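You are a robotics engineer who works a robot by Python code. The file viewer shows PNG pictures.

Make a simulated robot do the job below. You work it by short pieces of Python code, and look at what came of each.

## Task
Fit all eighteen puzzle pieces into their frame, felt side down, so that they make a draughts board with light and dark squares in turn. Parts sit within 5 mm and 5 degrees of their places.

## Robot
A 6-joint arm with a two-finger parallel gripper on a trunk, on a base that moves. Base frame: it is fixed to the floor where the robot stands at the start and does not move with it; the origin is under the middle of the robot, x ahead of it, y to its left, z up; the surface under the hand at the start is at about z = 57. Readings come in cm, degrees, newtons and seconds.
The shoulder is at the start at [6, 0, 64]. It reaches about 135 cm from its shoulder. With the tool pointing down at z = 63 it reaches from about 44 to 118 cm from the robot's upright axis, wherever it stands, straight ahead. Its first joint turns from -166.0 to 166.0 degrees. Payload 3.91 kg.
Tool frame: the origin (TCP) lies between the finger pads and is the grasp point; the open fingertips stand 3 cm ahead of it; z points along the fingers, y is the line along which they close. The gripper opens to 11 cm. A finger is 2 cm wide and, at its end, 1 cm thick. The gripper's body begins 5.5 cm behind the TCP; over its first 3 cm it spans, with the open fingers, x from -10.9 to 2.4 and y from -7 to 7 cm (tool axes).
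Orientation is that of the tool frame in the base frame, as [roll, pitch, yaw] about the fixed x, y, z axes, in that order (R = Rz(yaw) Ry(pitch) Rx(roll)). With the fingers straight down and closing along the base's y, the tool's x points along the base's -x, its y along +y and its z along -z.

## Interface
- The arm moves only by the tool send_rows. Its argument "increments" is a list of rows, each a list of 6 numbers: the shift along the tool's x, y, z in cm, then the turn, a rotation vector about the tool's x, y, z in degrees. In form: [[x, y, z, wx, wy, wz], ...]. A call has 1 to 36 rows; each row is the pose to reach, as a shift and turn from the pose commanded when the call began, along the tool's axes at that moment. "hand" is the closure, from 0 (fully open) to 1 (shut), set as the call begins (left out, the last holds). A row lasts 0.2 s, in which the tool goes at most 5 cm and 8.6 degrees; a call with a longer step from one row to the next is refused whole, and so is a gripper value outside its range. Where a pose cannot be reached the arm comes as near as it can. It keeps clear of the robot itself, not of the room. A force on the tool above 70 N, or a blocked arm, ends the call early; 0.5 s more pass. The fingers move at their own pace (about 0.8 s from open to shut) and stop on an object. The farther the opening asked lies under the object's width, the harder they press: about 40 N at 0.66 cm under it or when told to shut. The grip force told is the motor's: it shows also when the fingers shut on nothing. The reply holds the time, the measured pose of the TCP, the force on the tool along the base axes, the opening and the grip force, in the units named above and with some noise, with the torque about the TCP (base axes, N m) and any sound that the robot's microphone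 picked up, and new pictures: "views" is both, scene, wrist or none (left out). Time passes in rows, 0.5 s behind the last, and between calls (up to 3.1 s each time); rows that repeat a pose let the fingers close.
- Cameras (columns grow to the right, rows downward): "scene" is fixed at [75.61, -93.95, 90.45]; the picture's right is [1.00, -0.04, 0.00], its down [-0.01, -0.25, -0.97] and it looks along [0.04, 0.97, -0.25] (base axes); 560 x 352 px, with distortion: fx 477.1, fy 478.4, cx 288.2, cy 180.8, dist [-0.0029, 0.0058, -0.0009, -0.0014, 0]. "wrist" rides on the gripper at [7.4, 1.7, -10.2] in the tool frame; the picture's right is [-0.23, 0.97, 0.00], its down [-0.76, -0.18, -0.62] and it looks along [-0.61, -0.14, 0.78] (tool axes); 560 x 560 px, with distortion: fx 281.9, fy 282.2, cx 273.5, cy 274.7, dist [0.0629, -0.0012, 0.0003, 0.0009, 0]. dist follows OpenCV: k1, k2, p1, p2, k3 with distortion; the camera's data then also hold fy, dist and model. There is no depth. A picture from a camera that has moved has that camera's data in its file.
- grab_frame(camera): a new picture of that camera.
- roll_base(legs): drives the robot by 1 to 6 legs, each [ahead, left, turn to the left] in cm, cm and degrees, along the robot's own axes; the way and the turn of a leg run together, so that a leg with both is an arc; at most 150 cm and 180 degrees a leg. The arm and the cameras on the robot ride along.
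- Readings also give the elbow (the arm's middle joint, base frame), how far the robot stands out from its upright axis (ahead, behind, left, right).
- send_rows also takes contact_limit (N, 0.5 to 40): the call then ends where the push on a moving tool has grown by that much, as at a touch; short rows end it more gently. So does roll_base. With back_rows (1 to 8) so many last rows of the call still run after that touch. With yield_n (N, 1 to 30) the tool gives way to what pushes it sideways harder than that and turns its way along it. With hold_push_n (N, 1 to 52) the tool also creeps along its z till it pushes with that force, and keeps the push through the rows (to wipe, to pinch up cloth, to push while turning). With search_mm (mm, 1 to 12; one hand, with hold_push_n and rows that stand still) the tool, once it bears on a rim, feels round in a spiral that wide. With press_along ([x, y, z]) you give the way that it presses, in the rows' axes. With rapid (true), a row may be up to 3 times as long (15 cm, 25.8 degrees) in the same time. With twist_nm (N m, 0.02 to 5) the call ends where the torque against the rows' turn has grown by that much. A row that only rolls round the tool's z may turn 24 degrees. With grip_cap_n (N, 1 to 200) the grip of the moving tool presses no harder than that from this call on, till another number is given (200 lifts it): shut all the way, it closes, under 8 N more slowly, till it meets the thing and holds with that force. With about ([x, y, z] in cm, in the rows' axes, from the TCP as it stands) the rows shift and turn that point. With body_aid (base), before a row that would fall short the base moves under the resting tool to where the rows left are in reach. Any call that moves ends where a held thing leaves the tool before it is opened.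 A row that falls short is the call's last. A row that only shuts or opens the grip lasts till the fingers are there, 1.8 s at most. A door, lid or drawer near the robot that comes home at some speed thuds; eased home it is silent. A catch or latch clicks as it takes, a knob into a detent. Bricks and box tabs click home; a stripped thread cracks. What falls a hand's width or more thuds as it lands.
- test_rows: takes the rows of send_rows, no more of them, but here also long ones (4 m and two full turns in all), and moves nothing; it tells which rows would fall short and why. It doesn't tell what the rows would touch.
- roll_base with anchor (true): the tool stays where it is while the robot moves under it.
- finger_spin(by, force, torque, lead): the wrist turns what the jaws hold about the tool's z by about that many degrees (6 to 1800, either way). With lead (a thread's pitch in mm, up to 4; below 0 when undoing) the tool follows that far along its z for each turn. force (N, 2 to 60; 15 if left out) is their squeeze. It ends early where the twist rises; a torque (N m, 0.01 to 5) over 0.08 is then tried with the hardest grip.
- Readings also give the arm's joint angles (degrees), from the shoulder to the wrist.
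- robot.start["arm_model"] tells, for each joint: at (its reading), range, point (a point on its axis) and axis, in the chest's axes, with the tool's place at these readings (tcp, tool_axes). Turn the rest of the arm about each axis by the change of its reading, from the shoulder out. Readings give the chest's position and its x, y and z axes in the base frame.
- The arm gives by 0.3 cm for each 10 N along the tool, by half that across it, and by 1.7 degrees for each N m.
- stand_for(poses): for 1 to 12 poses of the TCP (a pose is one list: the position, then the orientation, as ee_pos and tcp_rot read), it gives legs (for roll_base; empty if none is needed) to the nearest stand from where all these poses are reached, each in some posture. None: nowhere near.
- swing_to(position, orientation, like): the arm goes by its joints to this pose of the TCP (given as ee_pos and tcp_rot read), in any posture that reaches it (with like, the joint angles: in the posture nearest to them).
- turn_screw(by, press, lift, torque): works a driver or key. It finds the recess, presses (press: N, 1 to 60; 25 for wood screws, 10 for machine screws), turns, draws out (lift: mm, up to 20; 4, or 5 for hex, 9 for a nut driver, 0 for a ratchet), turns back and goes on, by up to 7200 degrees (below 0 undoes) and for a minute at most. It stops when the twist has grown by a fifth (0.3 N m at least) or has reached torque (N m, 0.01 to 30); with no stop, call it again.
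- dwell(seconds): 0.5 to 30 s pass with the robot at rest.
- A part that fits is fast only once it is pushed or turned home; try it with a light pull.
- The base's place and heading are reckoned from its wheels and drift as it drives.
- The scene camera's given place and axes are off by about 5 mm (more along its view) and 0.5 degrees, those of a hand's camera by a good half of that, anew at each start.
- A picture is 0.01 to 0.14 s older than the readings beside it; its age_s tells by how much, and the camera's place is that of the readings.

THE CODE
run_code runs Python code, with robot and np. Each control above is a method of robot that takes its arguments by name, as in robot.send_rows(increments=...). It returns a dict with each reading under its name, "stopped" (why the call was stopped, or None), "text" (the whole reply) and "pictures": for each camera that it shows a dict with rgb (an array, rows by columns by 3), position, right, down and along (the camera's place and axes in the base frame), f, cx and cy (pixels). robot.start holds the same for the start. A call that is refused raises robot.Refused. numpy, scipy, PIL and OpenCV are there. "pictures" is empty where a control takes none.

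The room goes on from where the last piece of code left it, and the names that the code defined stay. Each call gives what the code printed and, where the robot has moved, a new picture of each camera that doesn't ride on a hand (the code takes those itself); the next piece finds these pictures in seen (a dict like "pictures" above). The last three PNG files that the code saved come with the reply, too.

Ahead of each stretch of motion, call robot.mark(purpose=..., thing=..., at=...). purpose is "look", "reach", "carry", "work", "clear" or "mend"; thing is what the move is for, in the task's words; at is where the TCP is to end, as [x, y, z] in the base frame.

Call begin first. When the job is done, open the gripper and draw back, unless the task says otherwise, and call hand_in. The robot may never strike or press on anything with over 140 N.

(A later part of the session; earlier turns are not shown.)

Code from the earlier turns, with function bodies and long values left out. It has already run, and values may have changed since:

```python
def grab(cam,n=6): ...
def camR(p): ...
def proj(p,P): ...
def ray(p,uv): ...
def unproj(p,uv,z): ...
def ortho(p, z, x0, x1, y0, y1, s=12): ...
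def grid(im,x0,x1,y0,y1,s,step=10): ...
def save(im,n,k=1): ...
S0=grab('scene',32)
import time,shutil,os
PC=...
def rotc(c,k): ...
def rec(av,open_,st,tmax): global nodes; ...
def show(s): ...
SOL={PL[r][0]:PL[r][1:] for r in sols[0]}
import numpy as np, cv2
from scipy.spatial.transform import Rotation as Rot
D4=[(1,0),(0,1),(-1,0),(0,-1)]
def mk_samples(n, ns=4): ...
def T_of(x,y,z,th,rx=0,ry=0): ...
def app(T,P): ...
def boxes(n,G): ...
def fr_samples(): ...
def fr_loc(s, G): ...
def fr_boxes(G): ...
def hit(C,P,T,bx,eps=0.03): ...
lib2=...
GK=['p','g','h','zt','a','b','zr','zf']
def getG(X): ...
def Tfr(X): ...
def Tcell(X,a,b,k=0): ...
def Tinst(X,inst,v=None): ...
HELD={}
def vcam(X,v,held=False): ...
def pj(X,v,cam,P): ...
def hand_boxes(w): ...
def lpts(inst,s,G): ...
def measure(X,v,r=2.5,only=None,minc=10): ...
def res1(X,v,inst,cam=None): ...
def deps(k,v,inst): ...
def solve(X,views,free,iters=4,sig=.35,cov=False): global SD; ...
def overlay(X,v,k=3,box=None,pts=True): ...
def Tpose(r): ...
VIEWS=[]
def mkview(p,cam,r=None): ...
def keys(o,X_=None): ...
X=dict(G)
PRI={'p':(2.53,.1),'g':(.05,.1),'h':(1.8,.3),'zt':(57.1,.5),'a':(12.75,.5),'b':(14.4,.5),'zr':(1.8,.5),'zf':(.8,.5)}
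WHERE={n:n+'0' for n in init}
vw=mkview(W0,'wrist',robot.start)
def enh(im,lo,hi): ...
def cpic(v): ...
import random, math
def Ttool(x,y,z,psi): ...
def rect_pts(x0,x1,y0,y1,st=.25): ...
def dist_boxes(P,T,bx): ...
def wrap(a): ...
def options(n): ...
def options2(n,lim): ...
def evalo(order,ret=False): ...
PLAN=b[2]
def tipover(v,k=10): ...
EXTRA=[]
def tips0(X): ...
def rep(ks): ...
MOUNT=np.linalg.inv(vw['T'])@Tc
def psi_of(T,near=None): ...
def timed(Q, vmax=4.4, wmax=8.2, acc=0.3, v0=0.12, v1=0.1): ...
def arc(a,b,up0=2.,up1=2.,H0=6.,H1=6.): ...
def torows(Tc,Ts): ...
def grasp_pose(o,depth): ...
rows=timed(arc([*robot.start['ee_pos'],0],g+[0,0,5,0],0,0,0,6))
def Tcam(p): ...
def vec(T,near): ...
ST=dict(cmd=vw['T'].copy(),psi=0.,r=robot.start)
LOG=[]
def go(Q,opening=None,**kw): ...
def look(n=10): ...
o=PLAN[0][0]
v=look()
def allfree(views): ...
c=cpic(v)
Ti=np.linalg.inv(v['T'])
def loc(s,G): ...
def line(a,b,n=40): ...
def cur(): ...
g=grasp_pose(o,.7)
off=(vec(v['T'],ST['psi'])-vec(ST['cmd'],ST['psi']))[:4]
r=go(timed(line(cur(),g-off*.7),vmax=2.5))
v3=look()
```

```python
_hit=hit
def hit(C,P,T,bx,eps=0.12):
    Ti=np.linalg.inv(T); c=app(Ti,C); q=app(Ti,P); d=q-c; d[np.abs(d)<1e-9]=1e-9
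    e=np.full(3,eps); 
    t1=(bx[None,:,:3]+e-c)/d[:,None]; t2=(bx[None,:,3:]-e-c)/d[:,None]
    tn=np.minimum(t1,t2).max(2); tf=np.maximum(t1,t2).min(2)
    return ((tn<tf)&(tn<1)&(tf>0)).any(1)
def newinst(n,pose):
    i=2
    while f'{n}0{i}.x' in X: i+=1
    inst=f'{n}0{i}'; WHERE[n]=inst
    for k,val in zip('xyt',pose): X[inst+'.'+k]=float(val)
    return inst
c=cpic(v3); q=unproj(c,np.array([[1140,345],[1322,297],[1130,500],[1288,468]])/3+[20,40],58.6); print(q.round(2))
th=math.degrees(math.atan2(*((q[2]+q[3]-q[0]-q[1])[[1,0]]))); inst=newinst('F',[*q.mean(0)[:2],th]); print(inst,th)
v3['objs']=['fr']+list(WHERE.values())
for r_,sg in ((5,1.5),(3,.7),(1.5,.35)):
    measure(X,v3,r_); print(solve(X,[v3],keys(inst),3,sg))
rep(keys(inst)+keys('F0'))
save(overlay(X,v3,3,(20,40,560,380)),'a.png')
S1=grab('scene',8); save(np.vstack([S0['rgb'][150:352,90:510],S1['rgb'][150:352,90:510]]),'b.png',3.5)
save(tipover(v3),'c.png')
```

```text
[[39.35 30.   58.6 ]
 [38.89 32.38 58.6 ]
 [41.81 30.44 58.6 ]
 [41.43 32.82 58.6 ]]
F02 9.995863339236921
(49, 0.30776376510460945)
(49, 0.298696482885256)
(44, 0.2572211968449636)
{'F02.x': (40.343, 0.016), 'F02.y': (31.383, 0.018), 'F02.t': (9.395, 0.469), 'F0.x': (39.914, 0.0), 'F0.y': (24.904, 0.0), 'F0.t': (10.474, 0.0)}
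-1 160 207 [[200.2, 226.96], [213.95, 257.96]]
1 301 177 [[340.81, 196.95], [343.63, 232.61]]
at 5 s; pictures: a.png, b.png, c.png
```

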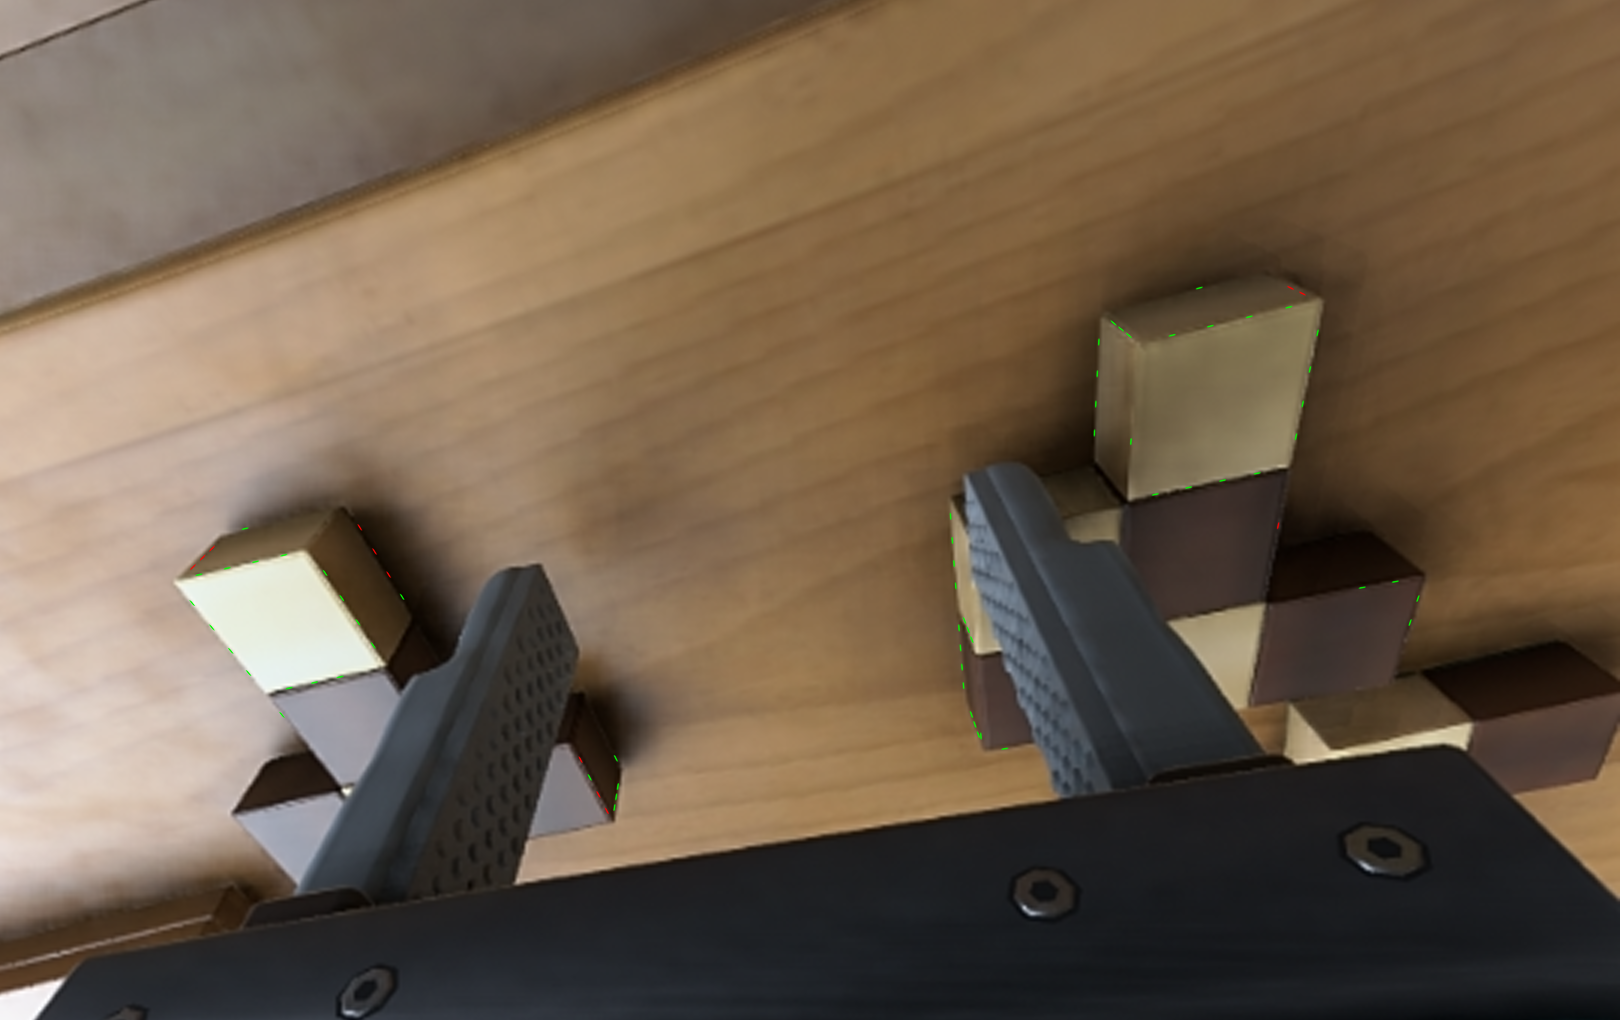

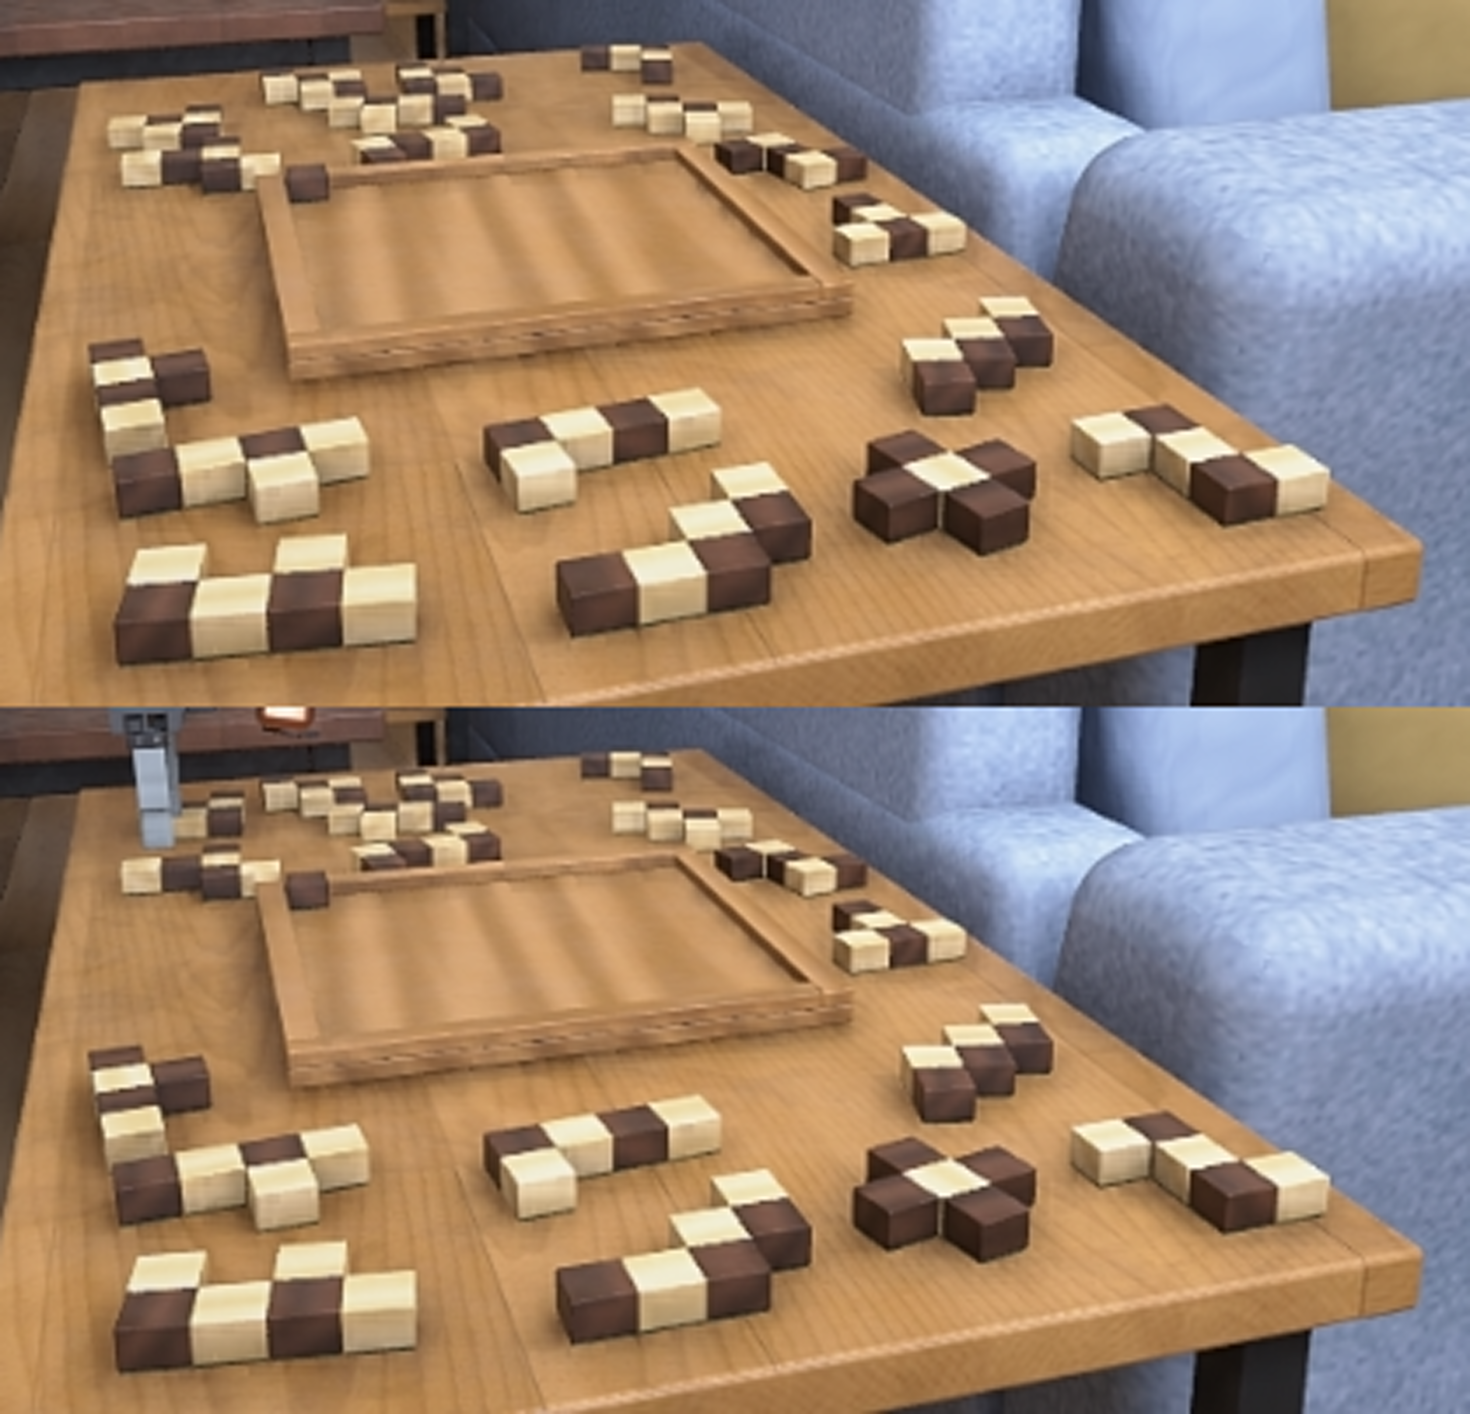

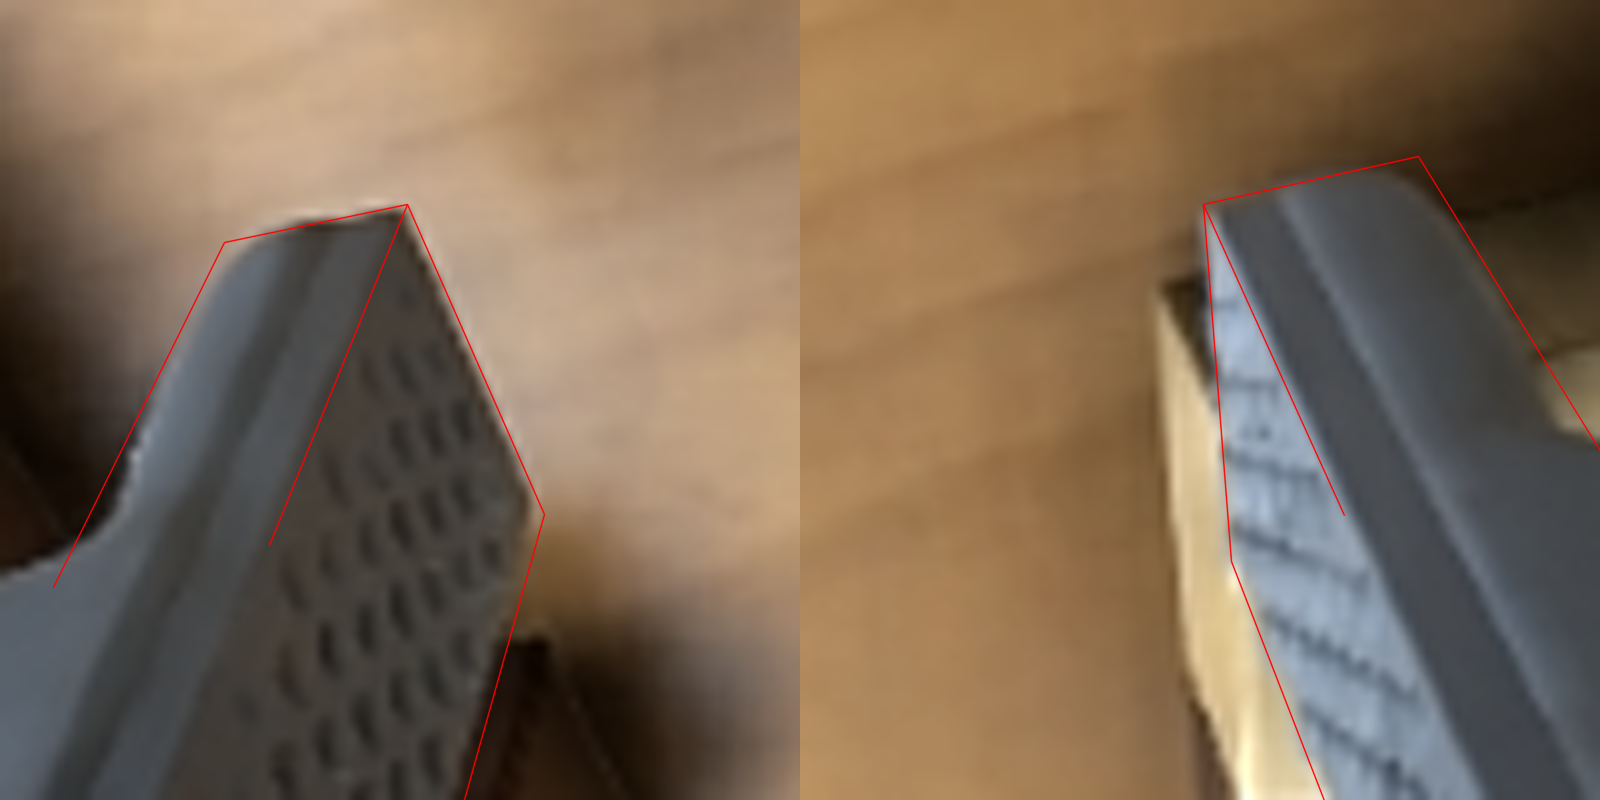

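```python
X['pad.d']=0.; PRI['pad.d']=(0,.1)
def tips0(X):
    h=X['pad.w']; o_=[]
    for v_,w,uv in ((vw,5.5,[[166.25,234.75],[181.25,263.05],[382.65,188.75],[381.55,224.55]]),(v3,3.6,[[199.35,227.85],[212.55,256.55],[341.55,197.25],[343.55,231.55]])):
        w=w+X['pad.d']; P=app(v_['T'],[(h,-w,3),(-h,-w,3),(h,w,3),(-h,w,3)])
        o_.append(((pj(X,v_,vcam(X,v_,True),P)-uv)/.7).ravel())
    o_.append([(app(v3['T'],[0,3.7,3])[2]-(X['zt']+X['h']+.02))/.05])
    return np.concatenate(o_)
EXTRA[:]=[tips0]
def hand_boxes(w):
    o=[[-12,-5.4,-9,2.45,5.4,-5.5],[-12,-6.6,-12,2.6,6.6,-6.8]]
    for s in (1,-1):
        for (xx,y0,y1,z0,z1) in ((1.1,-.05,1.15,0,3.08),(1.15,-.05,1.75,-5.5,1.5),(1.6,-.3,2.2,-5.6,-4.6)):
            a,b=sorted((s*(w/2+y0),s*(w/2+y1))); o.append([-xx,a,z0,xx,b,z1])
    return np.array(o)
for _ in range(2):
    for u in VIEWS: measure(X,u,1.5)
    print(solve(X,VIEWS,allfree(VIEWS),3))
rep(GK+keys('wc')+keys('fr')+keys('pad')+keys('F02')); print(tips0(X).round(1))
def grasp_pose(o,depth):
    n=o['n']; T=Tinst(X,WHERE[n]); P=app(T,[*(o['mid']*X['p']),0]); ps=o['ps0']+wrap(X[WHERE[n]+'.t']+o['rel']-o['ps0'])
    return np.array([P[0],P[1],P[2]-depth+3,ps])
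def finger_gap(o,g,op):
    w=op/2; fp=app(Ttool(*g),np.r_[rect_pts(-1,1,w,w+1.1),rect_pts(-1,1,-w-1.1,-w)])
    d={m:dist_boxes(fp,Tinst(X,i),boxes(m,X)) for m,i in WHERE.items() if i[1]!='h'}; d['fr']=dist_boxes(fp,Tfr(X),fr_boxes(X))
    return [(k,round(float(x),2)) for k,x in sorted(d.items(),key=lambda t:t[1])[:3]]
g=grasp_pose(o,.7); print(g,finger_gap(o,g,7.2))
robot.mark(purpose='mend',thing='puzzle piece F',at=g[:3].round(1).tolist())
r=go(timed(arc(cur(),g+[.1,0,2.0,0],1.8,0,1.5,1.2)))
v=look(); measure(X,v,3); print(solve(X,VIEWS,allfree(VIEWS),3)); measure(X,v,1.5); print(solve(X,VIEWS,allfree(VIEWS),3))
rep(GK+keys('F02')+keys(v['id'])); print(grasp_pose(o,.7))
save(overlay(X,v,3,(20,40,560,380)),'a.png')
```

```text
(3297, 0.1568855175546857)
(3313, 0.1628575751651199)
{'p': (2.598, 0.007), 'g': (0.049, 0.008), 'h': (1.691, 0.036), 'zt': (57.139, 0.059), 'a': (13.056, 0.035), 'b': (14.758, 0.037), 'zr': (1.953, 0.04), 'zf': (1.163, 0.053), 'cv': (0.023, 0.013), 'dz0': (0.014, 0.011), 'wc.x': (-0.224, 0.045), 'wc.rx': (-0.059, 0.128), 'wc.y': (0.028, 0.04), 'wc.ry': (0.262, 0.12), 'wc.z': (0.048, 0.086), 'wc.rz': (-0.112, 0.087), 'wc.f': (0.0, 0.002), 'wc.k': (0.0, 0.002), 'wc.u': (-0.323, 0.654), 'wc.v': (-0.307, 0.607), 'wc.b': (0.146, 0.044), 'fr.x': (69.982, 0.092), 'fr.y': (-0.256, 0.072), 'fr.t': (14.642, 0.14), 'pad.w': (0.968, 0.015), 'pad.d': (0.105, 0.025), 'F02.x': (40.213, 0.047), 'F02.y': (31.416, 0.043), 'F02.t': (9.615, 0.331)}
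[-0.5 -0.1  0.2  0.3 -0.8 -0.3 -0.2 -0.8  0.3 -0.1  0.3  0.9 -0.1  0.4
  0.8 -0.2  0.3]
[42.99148876 30.56878767 61.13014238  9.61465422] [('F', 0.35), ('C', 4.27), ('G', 6.09)]
t 6.3 err [-0.04, 0.01, 0.07, 0.09, -0.06, -0.21] F [-0.6, 0.4, 0.1] w 7.19 0.0 | stopped: None
v4 at [43.19, 30.32, 63.13, 9.69, -0.09, -0.11] off cmd [0.1, -0.25, 0.0, 0.08, -0.09, -0.11] moved 0.0
(3504, 0.17378198228308023)
(3503, 0.17545788610273155)
{'p': (2.594, 0.007), 'g': (0.048, 0.007), 'h': (1.674, 0.034), 'zt': (57.158, 0.057), 'a': (13.046, 0.032), 'b': (14.753, 0.035), 'zr': (1.943, 0.038), 'zf': (1.162, 0.044), 'cv': (0.025, 0.012), 'dz0': (0.009, 0.01), 'F02.x': (40.227, 0.04), 'F02.y': (31.346, 0.03), 'F02.t': (9.715, 0.231), 'v4.x': (-0.027, 0.022), 'v4.rx': (-0.008, 0.054), 'v4.y': (0.031, 0.023), 'v4.ry': (-0.004, 0.058), 'v4.z': (0.029, 0.023), 'v4.rz': (-0.031, 0.051)}
[43.00287731 30.50510936 61.13226322  9.7146703 ]
at 6 s; pictures: scene, a.png
```

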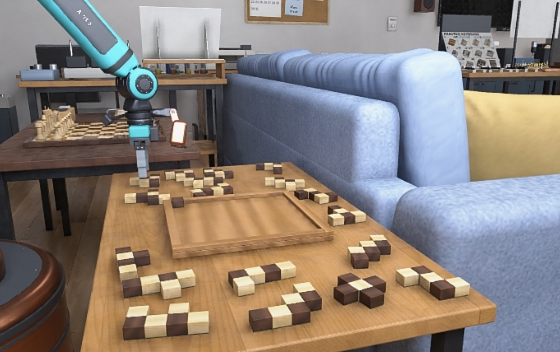

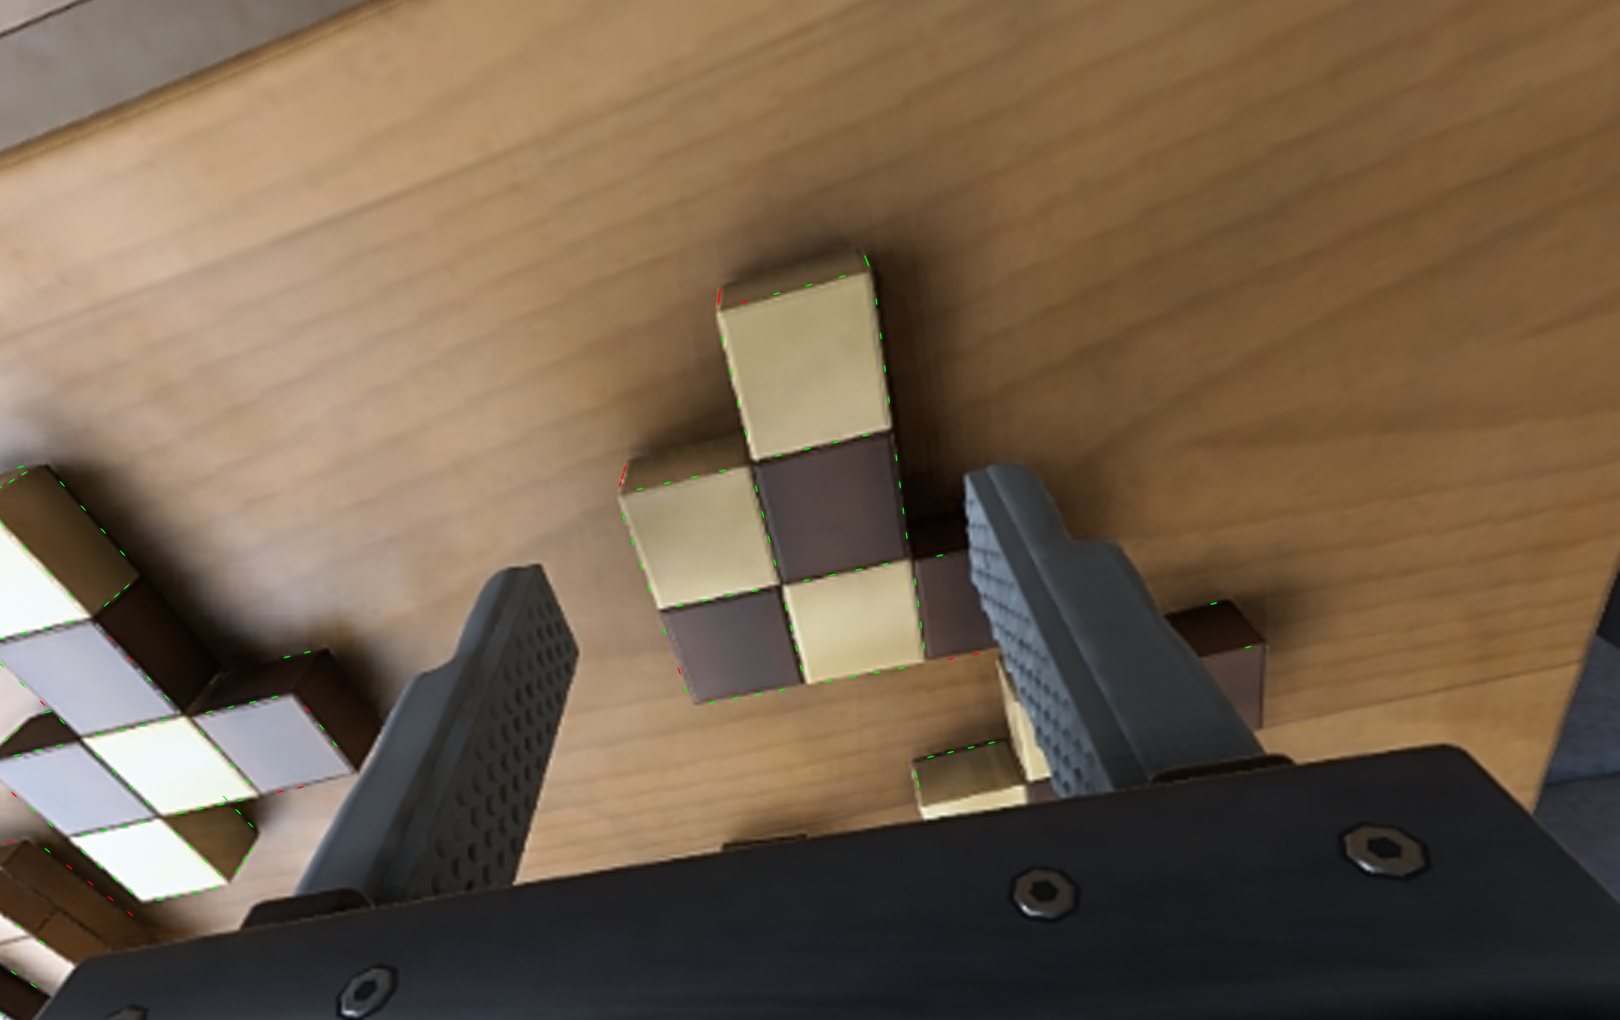

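```python
print(r['text'])
wv=[u for u in VIEWS if u['cam']=='wrist']
for u in wv:
    for k in 'xyz': PRI[u['id']+'.'+k]=(0,.2); PRI[u['id']+'.r'+k]=(0,.12)
for _ in range(2):
    print(solve(X,VIEWS,allfree(VIEWS),4))
    for u in VIEWS: measure(X,u,1.5)
rs=[robot.start]+[l[1] for l in LOG]
for u,r_ in zip(wv,rs):
    print(u['id'],'ee-cam',(vec(Tpose(r_),0)-vec(u['T'],0)).round(2),'fit',np.round([X[u['id']+'.'+k] for k in ('x','y','z','rz','rx','ry')],2),np.round([SD[u['id']+'.'+k] for k in ('x','y','z','rz','rx','ry')],2),u['p']['age_s'])
    print('   mount',(np.linalg.inv(Tpose(r_))@Tcam(u['p']))[:3,3].round(2))
rep(GK+keys('wc')+keys('fr')+keys('pad')+keys('F02'))
print(seen.keys(), [ (p['position'],p['age_s']) for p in [robot.grab_frame(camera='wrist')['pictures']['wrist'] for _ in range(2)]], v['p']['position'])
```

```text
clock: 6.3
ee_pos: [43.05, 30.58, 63.2]
tcp_rot: [-179.9, 0.2, -170.3]
ft_force: [-0.6, 0.4, 0.1]
ft_torque: [0.02, 0.07, 0.0]
grip_width: 7.19
finger_force: 0.0
joint angles: [-39.6, 4.2, 0.0, 135.6, -0.2, 40.0, 30.0]
elbow: [12.84, 5.57, 123.04]
joints allow a turn about the tool's z of: [140.0, -200.0]
robot x, y, heading: [0.15, 0.06, 0.1]
stands out: [55.6, 30.5, 37.9, 30.5]
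chest position: [6.11, 0.09, 63.99]
chest axes: [[1.0, -0.0001, -0.0025], [0.0001, 1.0, -0.0013], [0.0025, 0.0013, 1.0]]
(3503, 0.16639991880918423)
(3509, 0.16448943276188366)
v1 ee-cam [0. 0. 0. 0. 0. 0.] fit [-0.03 -0.01 -0.07  0.01  0.06 -0.01] [0.13 0.12 0.13 0.09 0.09 0.11] 0.099
   mount [  7.32   1.92 -10.24]
v2 ee-cam [ 0.06  0.06  0.07 -0.05 -0.08 -0.01] fit [ 0.08 -0.06  0.01 -0.04  0.02 -0.  ] [0.1  0.1  0.09 0.09 0.1  0.11] 0.1
   mount [  7.39   1.86 -10.18]
v3 ee-cam [ 0.02  0.1  -0.06  0.18 -0.02 -0.03] fit [ 0.02 -0.    0.01  0.06 -0.06 -0.03] [0.1  0.1  0.08 0.09 0.09 0.11] 0.087
   mount [  7.34   1.84 -10.31]
v4 ee-cam [-0.14  0.26  0.07  0.01  0.02 -0.1 ] fit [-0.06  0.06  0.12 -0.02  0.02  0.03] [0.1  0.11 0.09 0.09 0.1  0.11] 0.081
   mount [  7.21   1.65 -10.19]
{'p': (2.589, 0.01), 'g': (0.047, 0.007), 'h': (1.674, 0.034), 'zt': (57.16, 0.059), 'a': (13.008, 0.051), 'b': (14.715, 0.057), 'zr': (1.947, 0.038), 'zf': (1.169, 0.044), 'cv': (0.026, 0.012), 'dz0': (0.008, 0.01), 'wc.x': (-0.219, 0.049), 'wc.rx': (-0.045, 0.154), 'wc.y': (0.023, 0.047), 'wc.ry': (0.265, 0.133), 'wc.z': (0.091, 0.117), 'wc.rz': (-0.172, 0.104), 'wc.f': (0.001, 0.003), 'wc.k': (0.0, 0.002), 'wc.u': (-0.27, 0.66), 'wc.v': (-0.34, 0.714), 'wc.b': (0.186, 0.04), 'fr.x': (69.976, 0.147), 'fr.y': (-0.178, 0.144), 'fr.t': (14.707, 0.162), 'pad.w': (0.965, 0.015), 'pad.d': (0.091, 0.036), 'F02.x': (40.241, 0.116), 'F02.y': (31.362, 0.109), 'F02.t': (9.82, 0.241)}
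dict_keys(['scene']) [(array([35.63, 31.  , 73.36]), 0.081), (array([35.63, 31.  , 73.36]), 0.081)] [35.63 31.   73.36]
at 6 s; pictures: none, as the robot has not moved
```

```python
MOUNT0=MOUNT.copy()
Ms=[np.linalg.inv(Tpose(r_))@Tcam(u['p']) for u,r_ in zip(wv,rs)]
MOUNT=np.eye(4); MOUNT[:3,3]=np.mean([m[:3,3] for m in Ms],0); MOUNT[:3,:3]=Rot.from_matrix([m[:3,:3] for m in Ms]).mean().as_matrix()
def fuse(u,r_):
    u['r']=r_; u.setdefault('Traw',Tcam(u['p'])); A=Tpose(r_); Bm=u['Traw']@np.linalg.inv(MOUNT); T=np.eye(4)
    T[:3,3]=.8*A[:3,3]+.2*Bm[:3,3]; T[:3,:3]=Rot.from_matrix([A[:3,:3],Bm[:3,:3]]).mean().as_matrix(); u['T']=T
    C=T@MOUNT; u['p']['position']=C[:3,3].copy(); u['R']=C[:3,:3].T.copy()
    for k in 'xyz': PRI[u['id']+'.'+k]=(0,.06); PRI[u['id']+'.r'+k]=(0,.08)
for u,r_ in zip(wv,rs): fuse(u,r_)
for u in wv:
    for k in keys(u['id']): X[k]=0.
for _ in range(2):
    print(solve(X,VIEWS,allfree(VIEWS),4))
    for u in VIEWS: measure(X,u,1.5)
rep(GK+keys('wc')+keys('fr')+keys('F02'))
def look(n=10):
    ps=[robot.grab_frame(camera='wrist')['pictures']['wrist'] for _ in range(n)]
    p=dict(ps[-1]); p['rgb']=np.mean([q['rgb'].astype(np.float32) for q in ps],0)
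    v=mkview(p,'wrist',ST['r']); fuse(v,ST['r']); v['cmd']=ST['cmd'].copy(); return v
def Ttrue(X,v):
    i=v['id']; T=v['T'].copy(); T[:3,:3]=Rot.from_rotvec(np.radians([X[i+'.r'+k] for k in 'xyz'])).as_matrix()@T[:3,:3]; T[:3,3]+=[X[i+'.'+k] for k in 'xyz']; return T
g=grasp_pose(o,.7); off=(vec(Ttrue(X,v),ST['psi'])-vec(ST['cmd'],ST['psi']))[:4]; print(g,off)
robot.mark(purpose='reach',thing='puzzle piece F',at=g[:3].round(1).tolist())
r=go(timed(line(cur(),g-off),vmax=.8),contact_limit=6)
if r['stopped'] is None and abs(r['ft_force'][2])<4:
    r=go([cur()],4.6); print(r['text'])
v=look(); save(v['p']['rgb'][40:380,20:560],'a.png',3)
```

```text
(3512, 0.16573731850922835)
(3511, 0.16441894072890711)
{'p': (2.597, 0.008), 'g': (0.047, 0.007), 'h': (1.679, 0.034), 'zt': (57.112, 0.058), 'a': (13.04, 0.037), 'b': (14.753, 0.04), 'zr': (1.955, 0.038), 'zf': (1.177, 0.044), 'cv': (0.026, 0.012), 'dz0': (0.008, 0.009), 'wc.x': (-0.134, 0.045), 'wc.rx': (-0.107, 0.127), 'wc.y': (0.019, 0.04), 'wc.ry': (0.289, 0.118), 'wc.z': (0.037, 0.089), 'wc.rz': (-0.141, 0.092), 'wc.f': (0.001, 0.002), 'wc.k': (0.0, 0.002), 'wc.u': (-0.434, 0.64), 'wc.v': (-0.115, 0.622), 'wc.b': (0.188, 0.04), 'fr.x': (70.022, 0.098), 'fr.y': (-0.167, 0.088), 'fr.t': (14.66, 0.145), 'F02.x': (40.216, 0.052), 'F02.y': (31.494, 0.043), 'F02.t': (9.856, 0.226)}
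[42.99666769 30.65876845 61.09129655  9.85580856] [ 0.00261483 -0.05376452  0.09783508  0.09072677]
t 7.9 err [-0.07, 0.1, 0.28, -0.07, 0.03, -0.2] F [-0.1, -0.5, -0.1] w 7.19 0.0 | stopped: None
t 9.0 err [-0.11, 0.15, 0.2, -0.07, -0.08, -0.12] F [0.0, -0.2, 1.9] w 5.09 23.5 | stopped: None
clock: 9.0
ee_pos: [42.88, 30.86, 61.19]
tcp_rot: [-179.9, 0.1, -170.3]
ft_force: [0.0, -0.2, 1.9]
mean force: [0.24, 0.36, 0.49]
ft_torque: [0.02, -0.01, 0.01]
grip_width: 5.09
finger_force: 23.5
joint angles: [-39.8, 6.0, 0.0, 136.3, -0.2, 37.6, 30.3]
elbow: [14.07, 6.96, 122.3]
joints allow a turn about the tool's z of: [140.0, -200.0]
robot x, y, heading: [0.15, 0.06, 0.1]
stands out: [55.5, 30.5, 38.1, 30.5]
chest position: [6.11, 0.09, 63.99]
chest axes: [[1.0, 0.0, -0.0025], [0.0, 1.0, -0.0013], [0.0025, 0.0013, 1.0]]
at 9 s; pictures: scene, a.png
```

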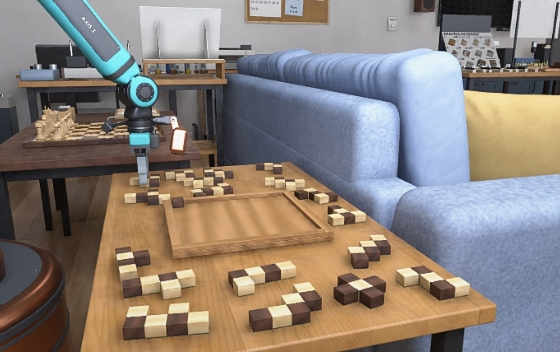

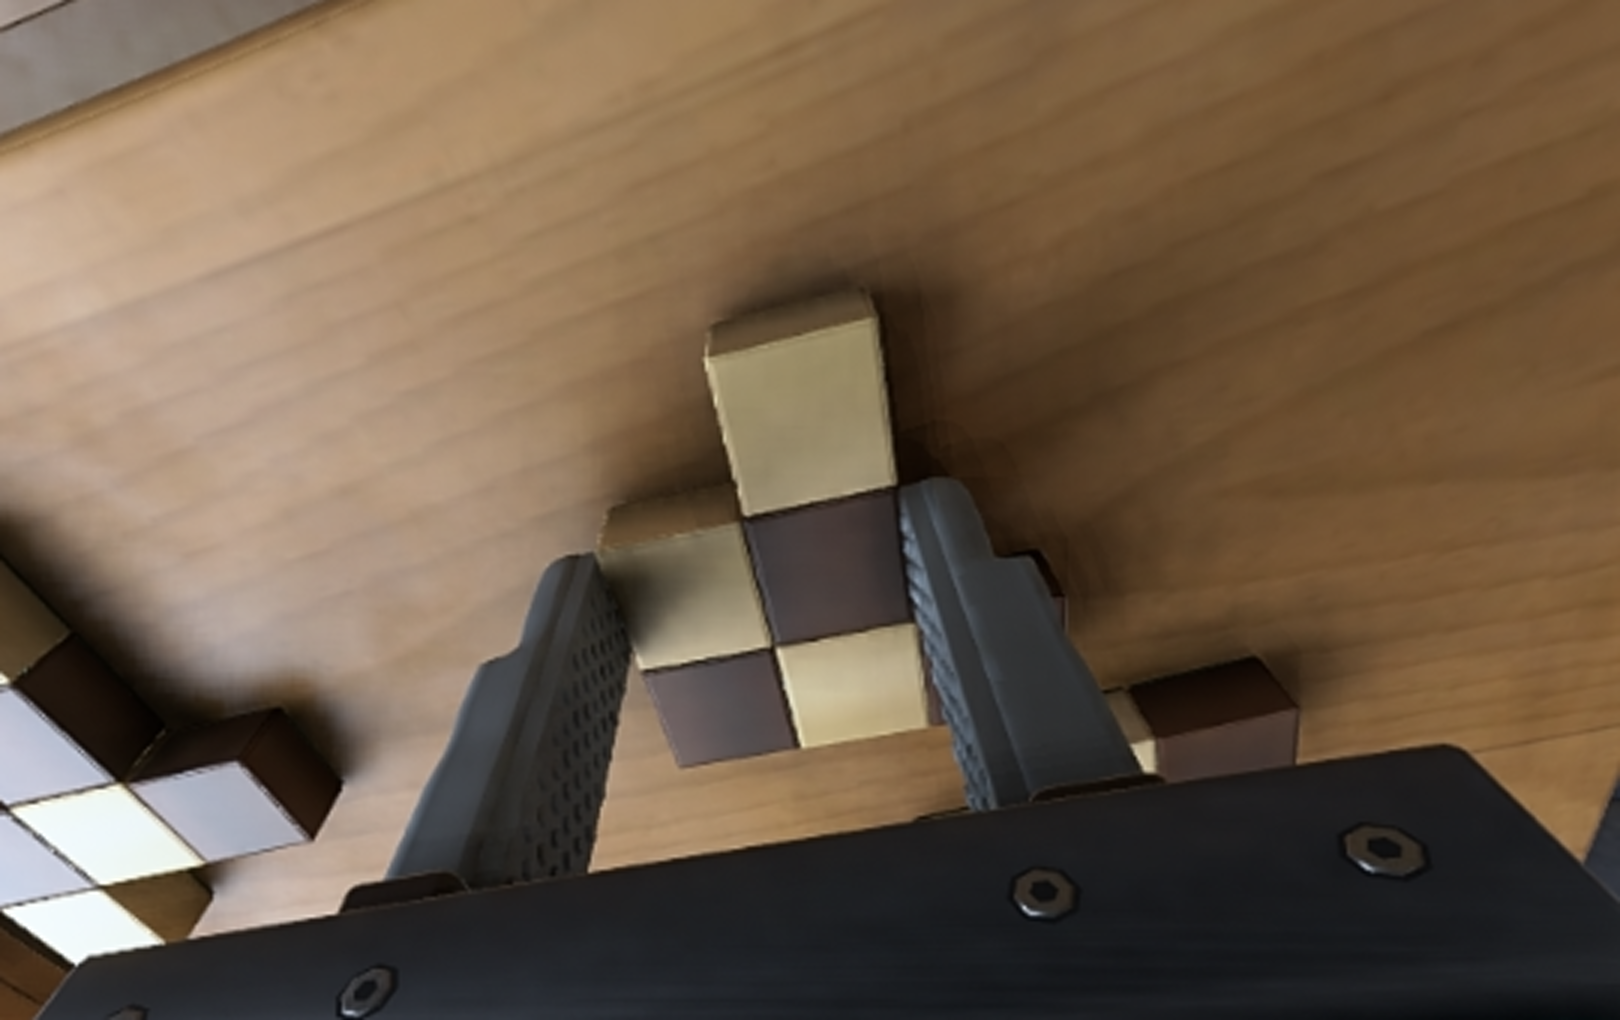

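```python
def hold(o,depth,tag=''):
    n=o['n']; inst=n+'h'+tag; m=o['mid']*X['p']
    HELD[inst]=np.linalg.inv(Ttool(m[0],m[1],3-depth,o['rel'])); WHERE[n]=inst
    for k,sd in (('x',.3),('y',.15),('z',.2),('t',.5),('rx',.5),('ry',1.)): X[inst+'.'+k]=0.; PRI[inst+'.'+k]=(0,sd)
    return inst
def fit(v,free,rs=(4,2.5,1.5),views=None,only=None):
    for r_ in rs:
        measure(X,v,r_,only); s=solve(X,views or [v],free,3,max(.35,.3*r_))
    return s
hi=hold(o,.7); v['objs']=['fr']+list(WHERE.values())
print(fit(v,keys(hi)+keys(v['id']))); rep(keys(hi)+keys(v['id']))
Tp=Ttrue(X,v)@np.linalg.inv(v['T'])@Tinst(X,hi,v); print(Tp[:3,3].round(2),Rot.from_matrix(Tp[:3,:3]).as_euler('xyz',degrees=True).round(2),X['zt']+X['h'])
vg=v
def place_pose(o,v,d=(0,0,0)):
    # tool pose (upright) that puts the held piece on its place
    n=o['n']; k,a,b,_=SOL[n]; Hh=np.linalg.inv(v['T'])@Tinst(X,WHERE[n],v)
    T=Tcell(X,a,b,k)@np.linalg.inv(Hh); ps=psi_of(T,o['ps1'])
    m=np.r_[np.mean(PC[n][0],0)*X['p'],0]; P=app(Tcell(X,a,b,k),m)-app(Ttool(0,0,0,ps)@Hh,m)
    return np.array([*P,ps])
pl=place_pose(o,v); print(pl)
robot.mark(purpose='carry',thing='puzzle piece F',at=pl[:3].round(1).tolist())
rows=timed(arc(cur(),pl+[0,0,2.2,0],2.2,.4,4,2)); print(len(rows))
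r=go(rows)
v=look(); print(fit(v,keys(hi)+keys(v['id']))); rep(keys(hi)+keys(v['id']))
save(overlay(X,v,3,(20,0,560,380)),'a.png')
```

```text
(134, 0.27455050580092094)
{'Fh.x': (0.009, 0.042), 'Fh.y': (-0.008, 0.022), 'Fh.z': (0.116, 0.085), 'Fh.t': (0.327, 0.232), 'Fh.rx': (-0.13, 0.438), 'Fh.ry': (0.465, 0.624), 'v5.x': (0.024, 0.035), 'v5.rx': (-0.011, 0.073), 'v5.y': (-0.041, 0.039), 'v5.ry': (0.007, 0.077), 'v5.z': (0.046, 0.035), 'v5.rz': (-0.001, 0.074)}
[40.15 31.64 58.86] [-0.04  0.4   9.42] 58.79129654876222
[ 57.68047998   5.97289966  62.38968073 -75.01271556]
15
t 12.4 err [-0.05, 0.1, 0.0, -0.09, -0.26, -0.17] F [0.3, -0.4, 0.3] w 5.09 23.9 | stopped: None
(175, 0.3748817426428088)
{'Fh.x': (-0.0, 0.043), 'Fh.y': (0.008, 0.023), 'Fh.z': (0.128, 0.084), 'Fh.t': (0.108, 0.231), 'Fh.rx': (-0.19, 0.448), 'Fh.ry': (0.398, 0.681), 'v6.x': (-0.069, 0.025), 'v6.rx': (-0.013, 0.078), 'v6.y': (-0.125, 0.014), 'v6.ry': (0.01, 0.078), 'v6.z': (0.101, 0.047), 'v6.rz': (-0.031, 0.054)}
at 12 s; pictures: scene, a.png
```

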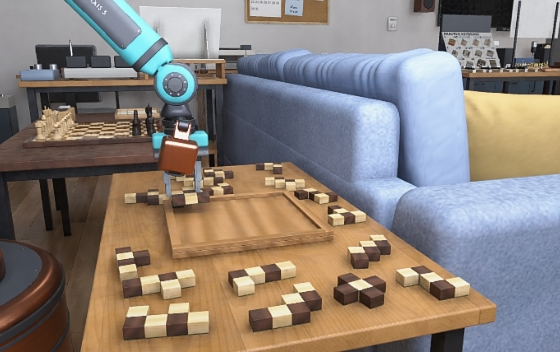

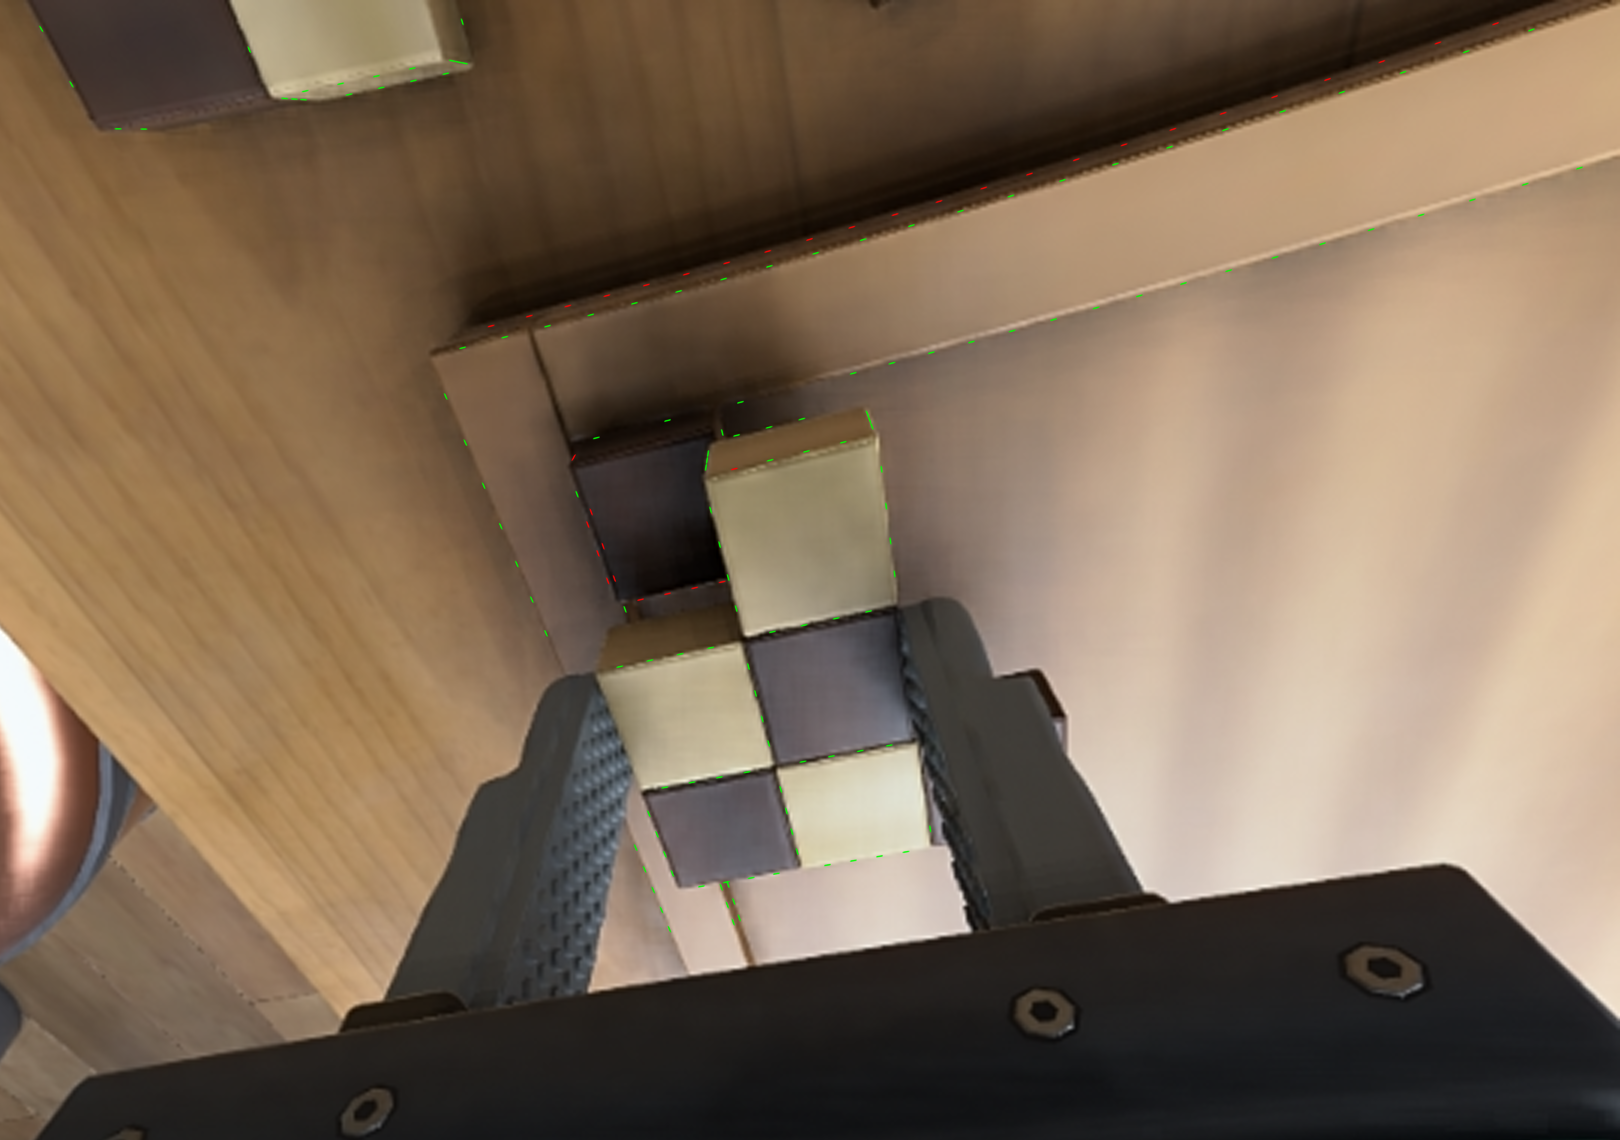

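```python
s2=lib2[lib2.index('def solve'):lib2.index('def overlay')].replace("        dx=np.linalg.solve(A,b)","""        for fn,dp in EXTRA:
            idx=[i for i,k in enumerate(free) if k.split('.')[0] in dp]
            if not idx: continue
            r=fn(X); J=np.zeros((len(r),len(idx)))
            for c,i in enumerate(idx):
                k=free[i]; x0=X[k]; X[k]=x0+1e-4; J[:,c]=(fn(X)-r)/1e-4; X[k]=x0
            A[np.ix_(idx,idx)]+=J.T@J; b[idx]-=J.T@r
        dx=np.linalg.solve(A,b)""")
exec(s2)
EXTRA[:]=[(tips0,{'wc','pad','zt','h'})]
def Tworld(X,inst,v): return Ttrue(X,v)@np.linalg.inv(v['T'])@Tinst(X,inst,v)
def rests(v,inst,board=False):
    def fn(X):
        T=Tworld(X,inst,v); c=app(T,np.r_[np.mean(PC[inst[0]][0],0)*X['p'],0])
        return np.array([(c[2]-X['zt']-X['h']-board*X['zf'])/.02,T[2,0]/.003,T[2,1]/.003])
    EXTRA.append((fn,{inst,v['id'],'zt','h','zf'}))
rests(vg,hi)
def BA(n=2,views=None):
    for _ in range(n):
        s=solve(X,VIEWS,allfree(VIEWS),3)
        for u in (views or VIEWS): measure(X,u,1.5)
    return s
t0=time.time(); print(BA(3),time.time()-t0)
rep(GK+keys('wc')+keys('fr')+keys(hi)+keys(v['id'])+keys('#1'))
m=v['M']['fr']; rr=res1(X,v,'fr')
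for side in D4:
    for kd in range(4):
        q=(m['s'][:,0]==side[0])&(m['s'][:,1]==side[1])&(m['s'][:,3]==kd)
        if q.any(): print(side,kd,q.sum(),np.median(rr[q]).round(2))
pl=place_pose(o,v); tt=vec(Ttrue(X,v),ST['psi']); print('target',pl.round(3),'true',tt.round(3),'cmd',cur().round(3))
save(overlay(X,v,7,(140,90,370,330)),'a.png')
```

```text
(3813, 0.1696804088827802) 7.257580041885376
{'p': (2.596, 0.006), 'g': (0.046, 0.006), 'h': (1.674, 0.032), 'zt': (57.093, 0.054), 'a': (13.041, 0.031), 'b': (14.733, 0.034), 'zr': (1.955, 0.035), 'zf': (1.169, 0.043), 'cv': (0.026, 0.011), 'dz0': (0.003, 0.008), 'wc.x': (-0.157, 0.04), 'wc.rx': (-0.121, 0.113), 'wc.y': (0.022, 0.035), 'wc.ry': (0.36, 0.105), 'wc.z': (0.042, 0.071), 'wc.rz': (-0.206, 0.08), 'wc.f': (0.001, 0.002), 'wc.k': (0.0, 0.002), 'wc.u': (-0.557, 0.529), 'wc.v': (-0.055, 0.589), 'wc.b': (0.209, 0.035), 'fr.x': (70.069, 0.07), 'fr.y': (-0.073, 0.064), 'fr.t': (14.755, 0.116), 'Fh.x': (-0.017, 0.033), 'Fh.y': (-0.007, 0.018), 'Fh.z': (0.177, 0.054), 'Fh.t': (0.16, 0.174), 'Fh.rx': (-0.188, 0.167), 'Fh.ry': (0.102, 0.172), 'v6.x': (-0.041, 0.046), 'v6.rx': (-0.011, 0.078), 'v6.y': (-0.064, 0.046), 'v6.ry': (0.006, 0.079), 'v6.z': (0.061, 0.052), 'v6.rz': (-0.011, 0.065), '#1.x': (0.008, 0.023), '#1.y': (0.008, 0.027), '#1.t': (0.002, 0.1)}
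(0, 1) 0 19 -0.12
(0, 1) 1 22 0.08
(0, 1) 3 23 -1.32
(-1, 0) 0 8 -0.1
(-1, 0) 1 12 0.13
(-1, 0) 2 3 0.09
target [ 57.707   6.081  62.412 -75.085] true [ 57.544   6.003  64.669 -75.035  -0.219  -0.188] cmd [ 57.68    5.973  64.59  -75.013]
at 12 s; pictures: a.png
```

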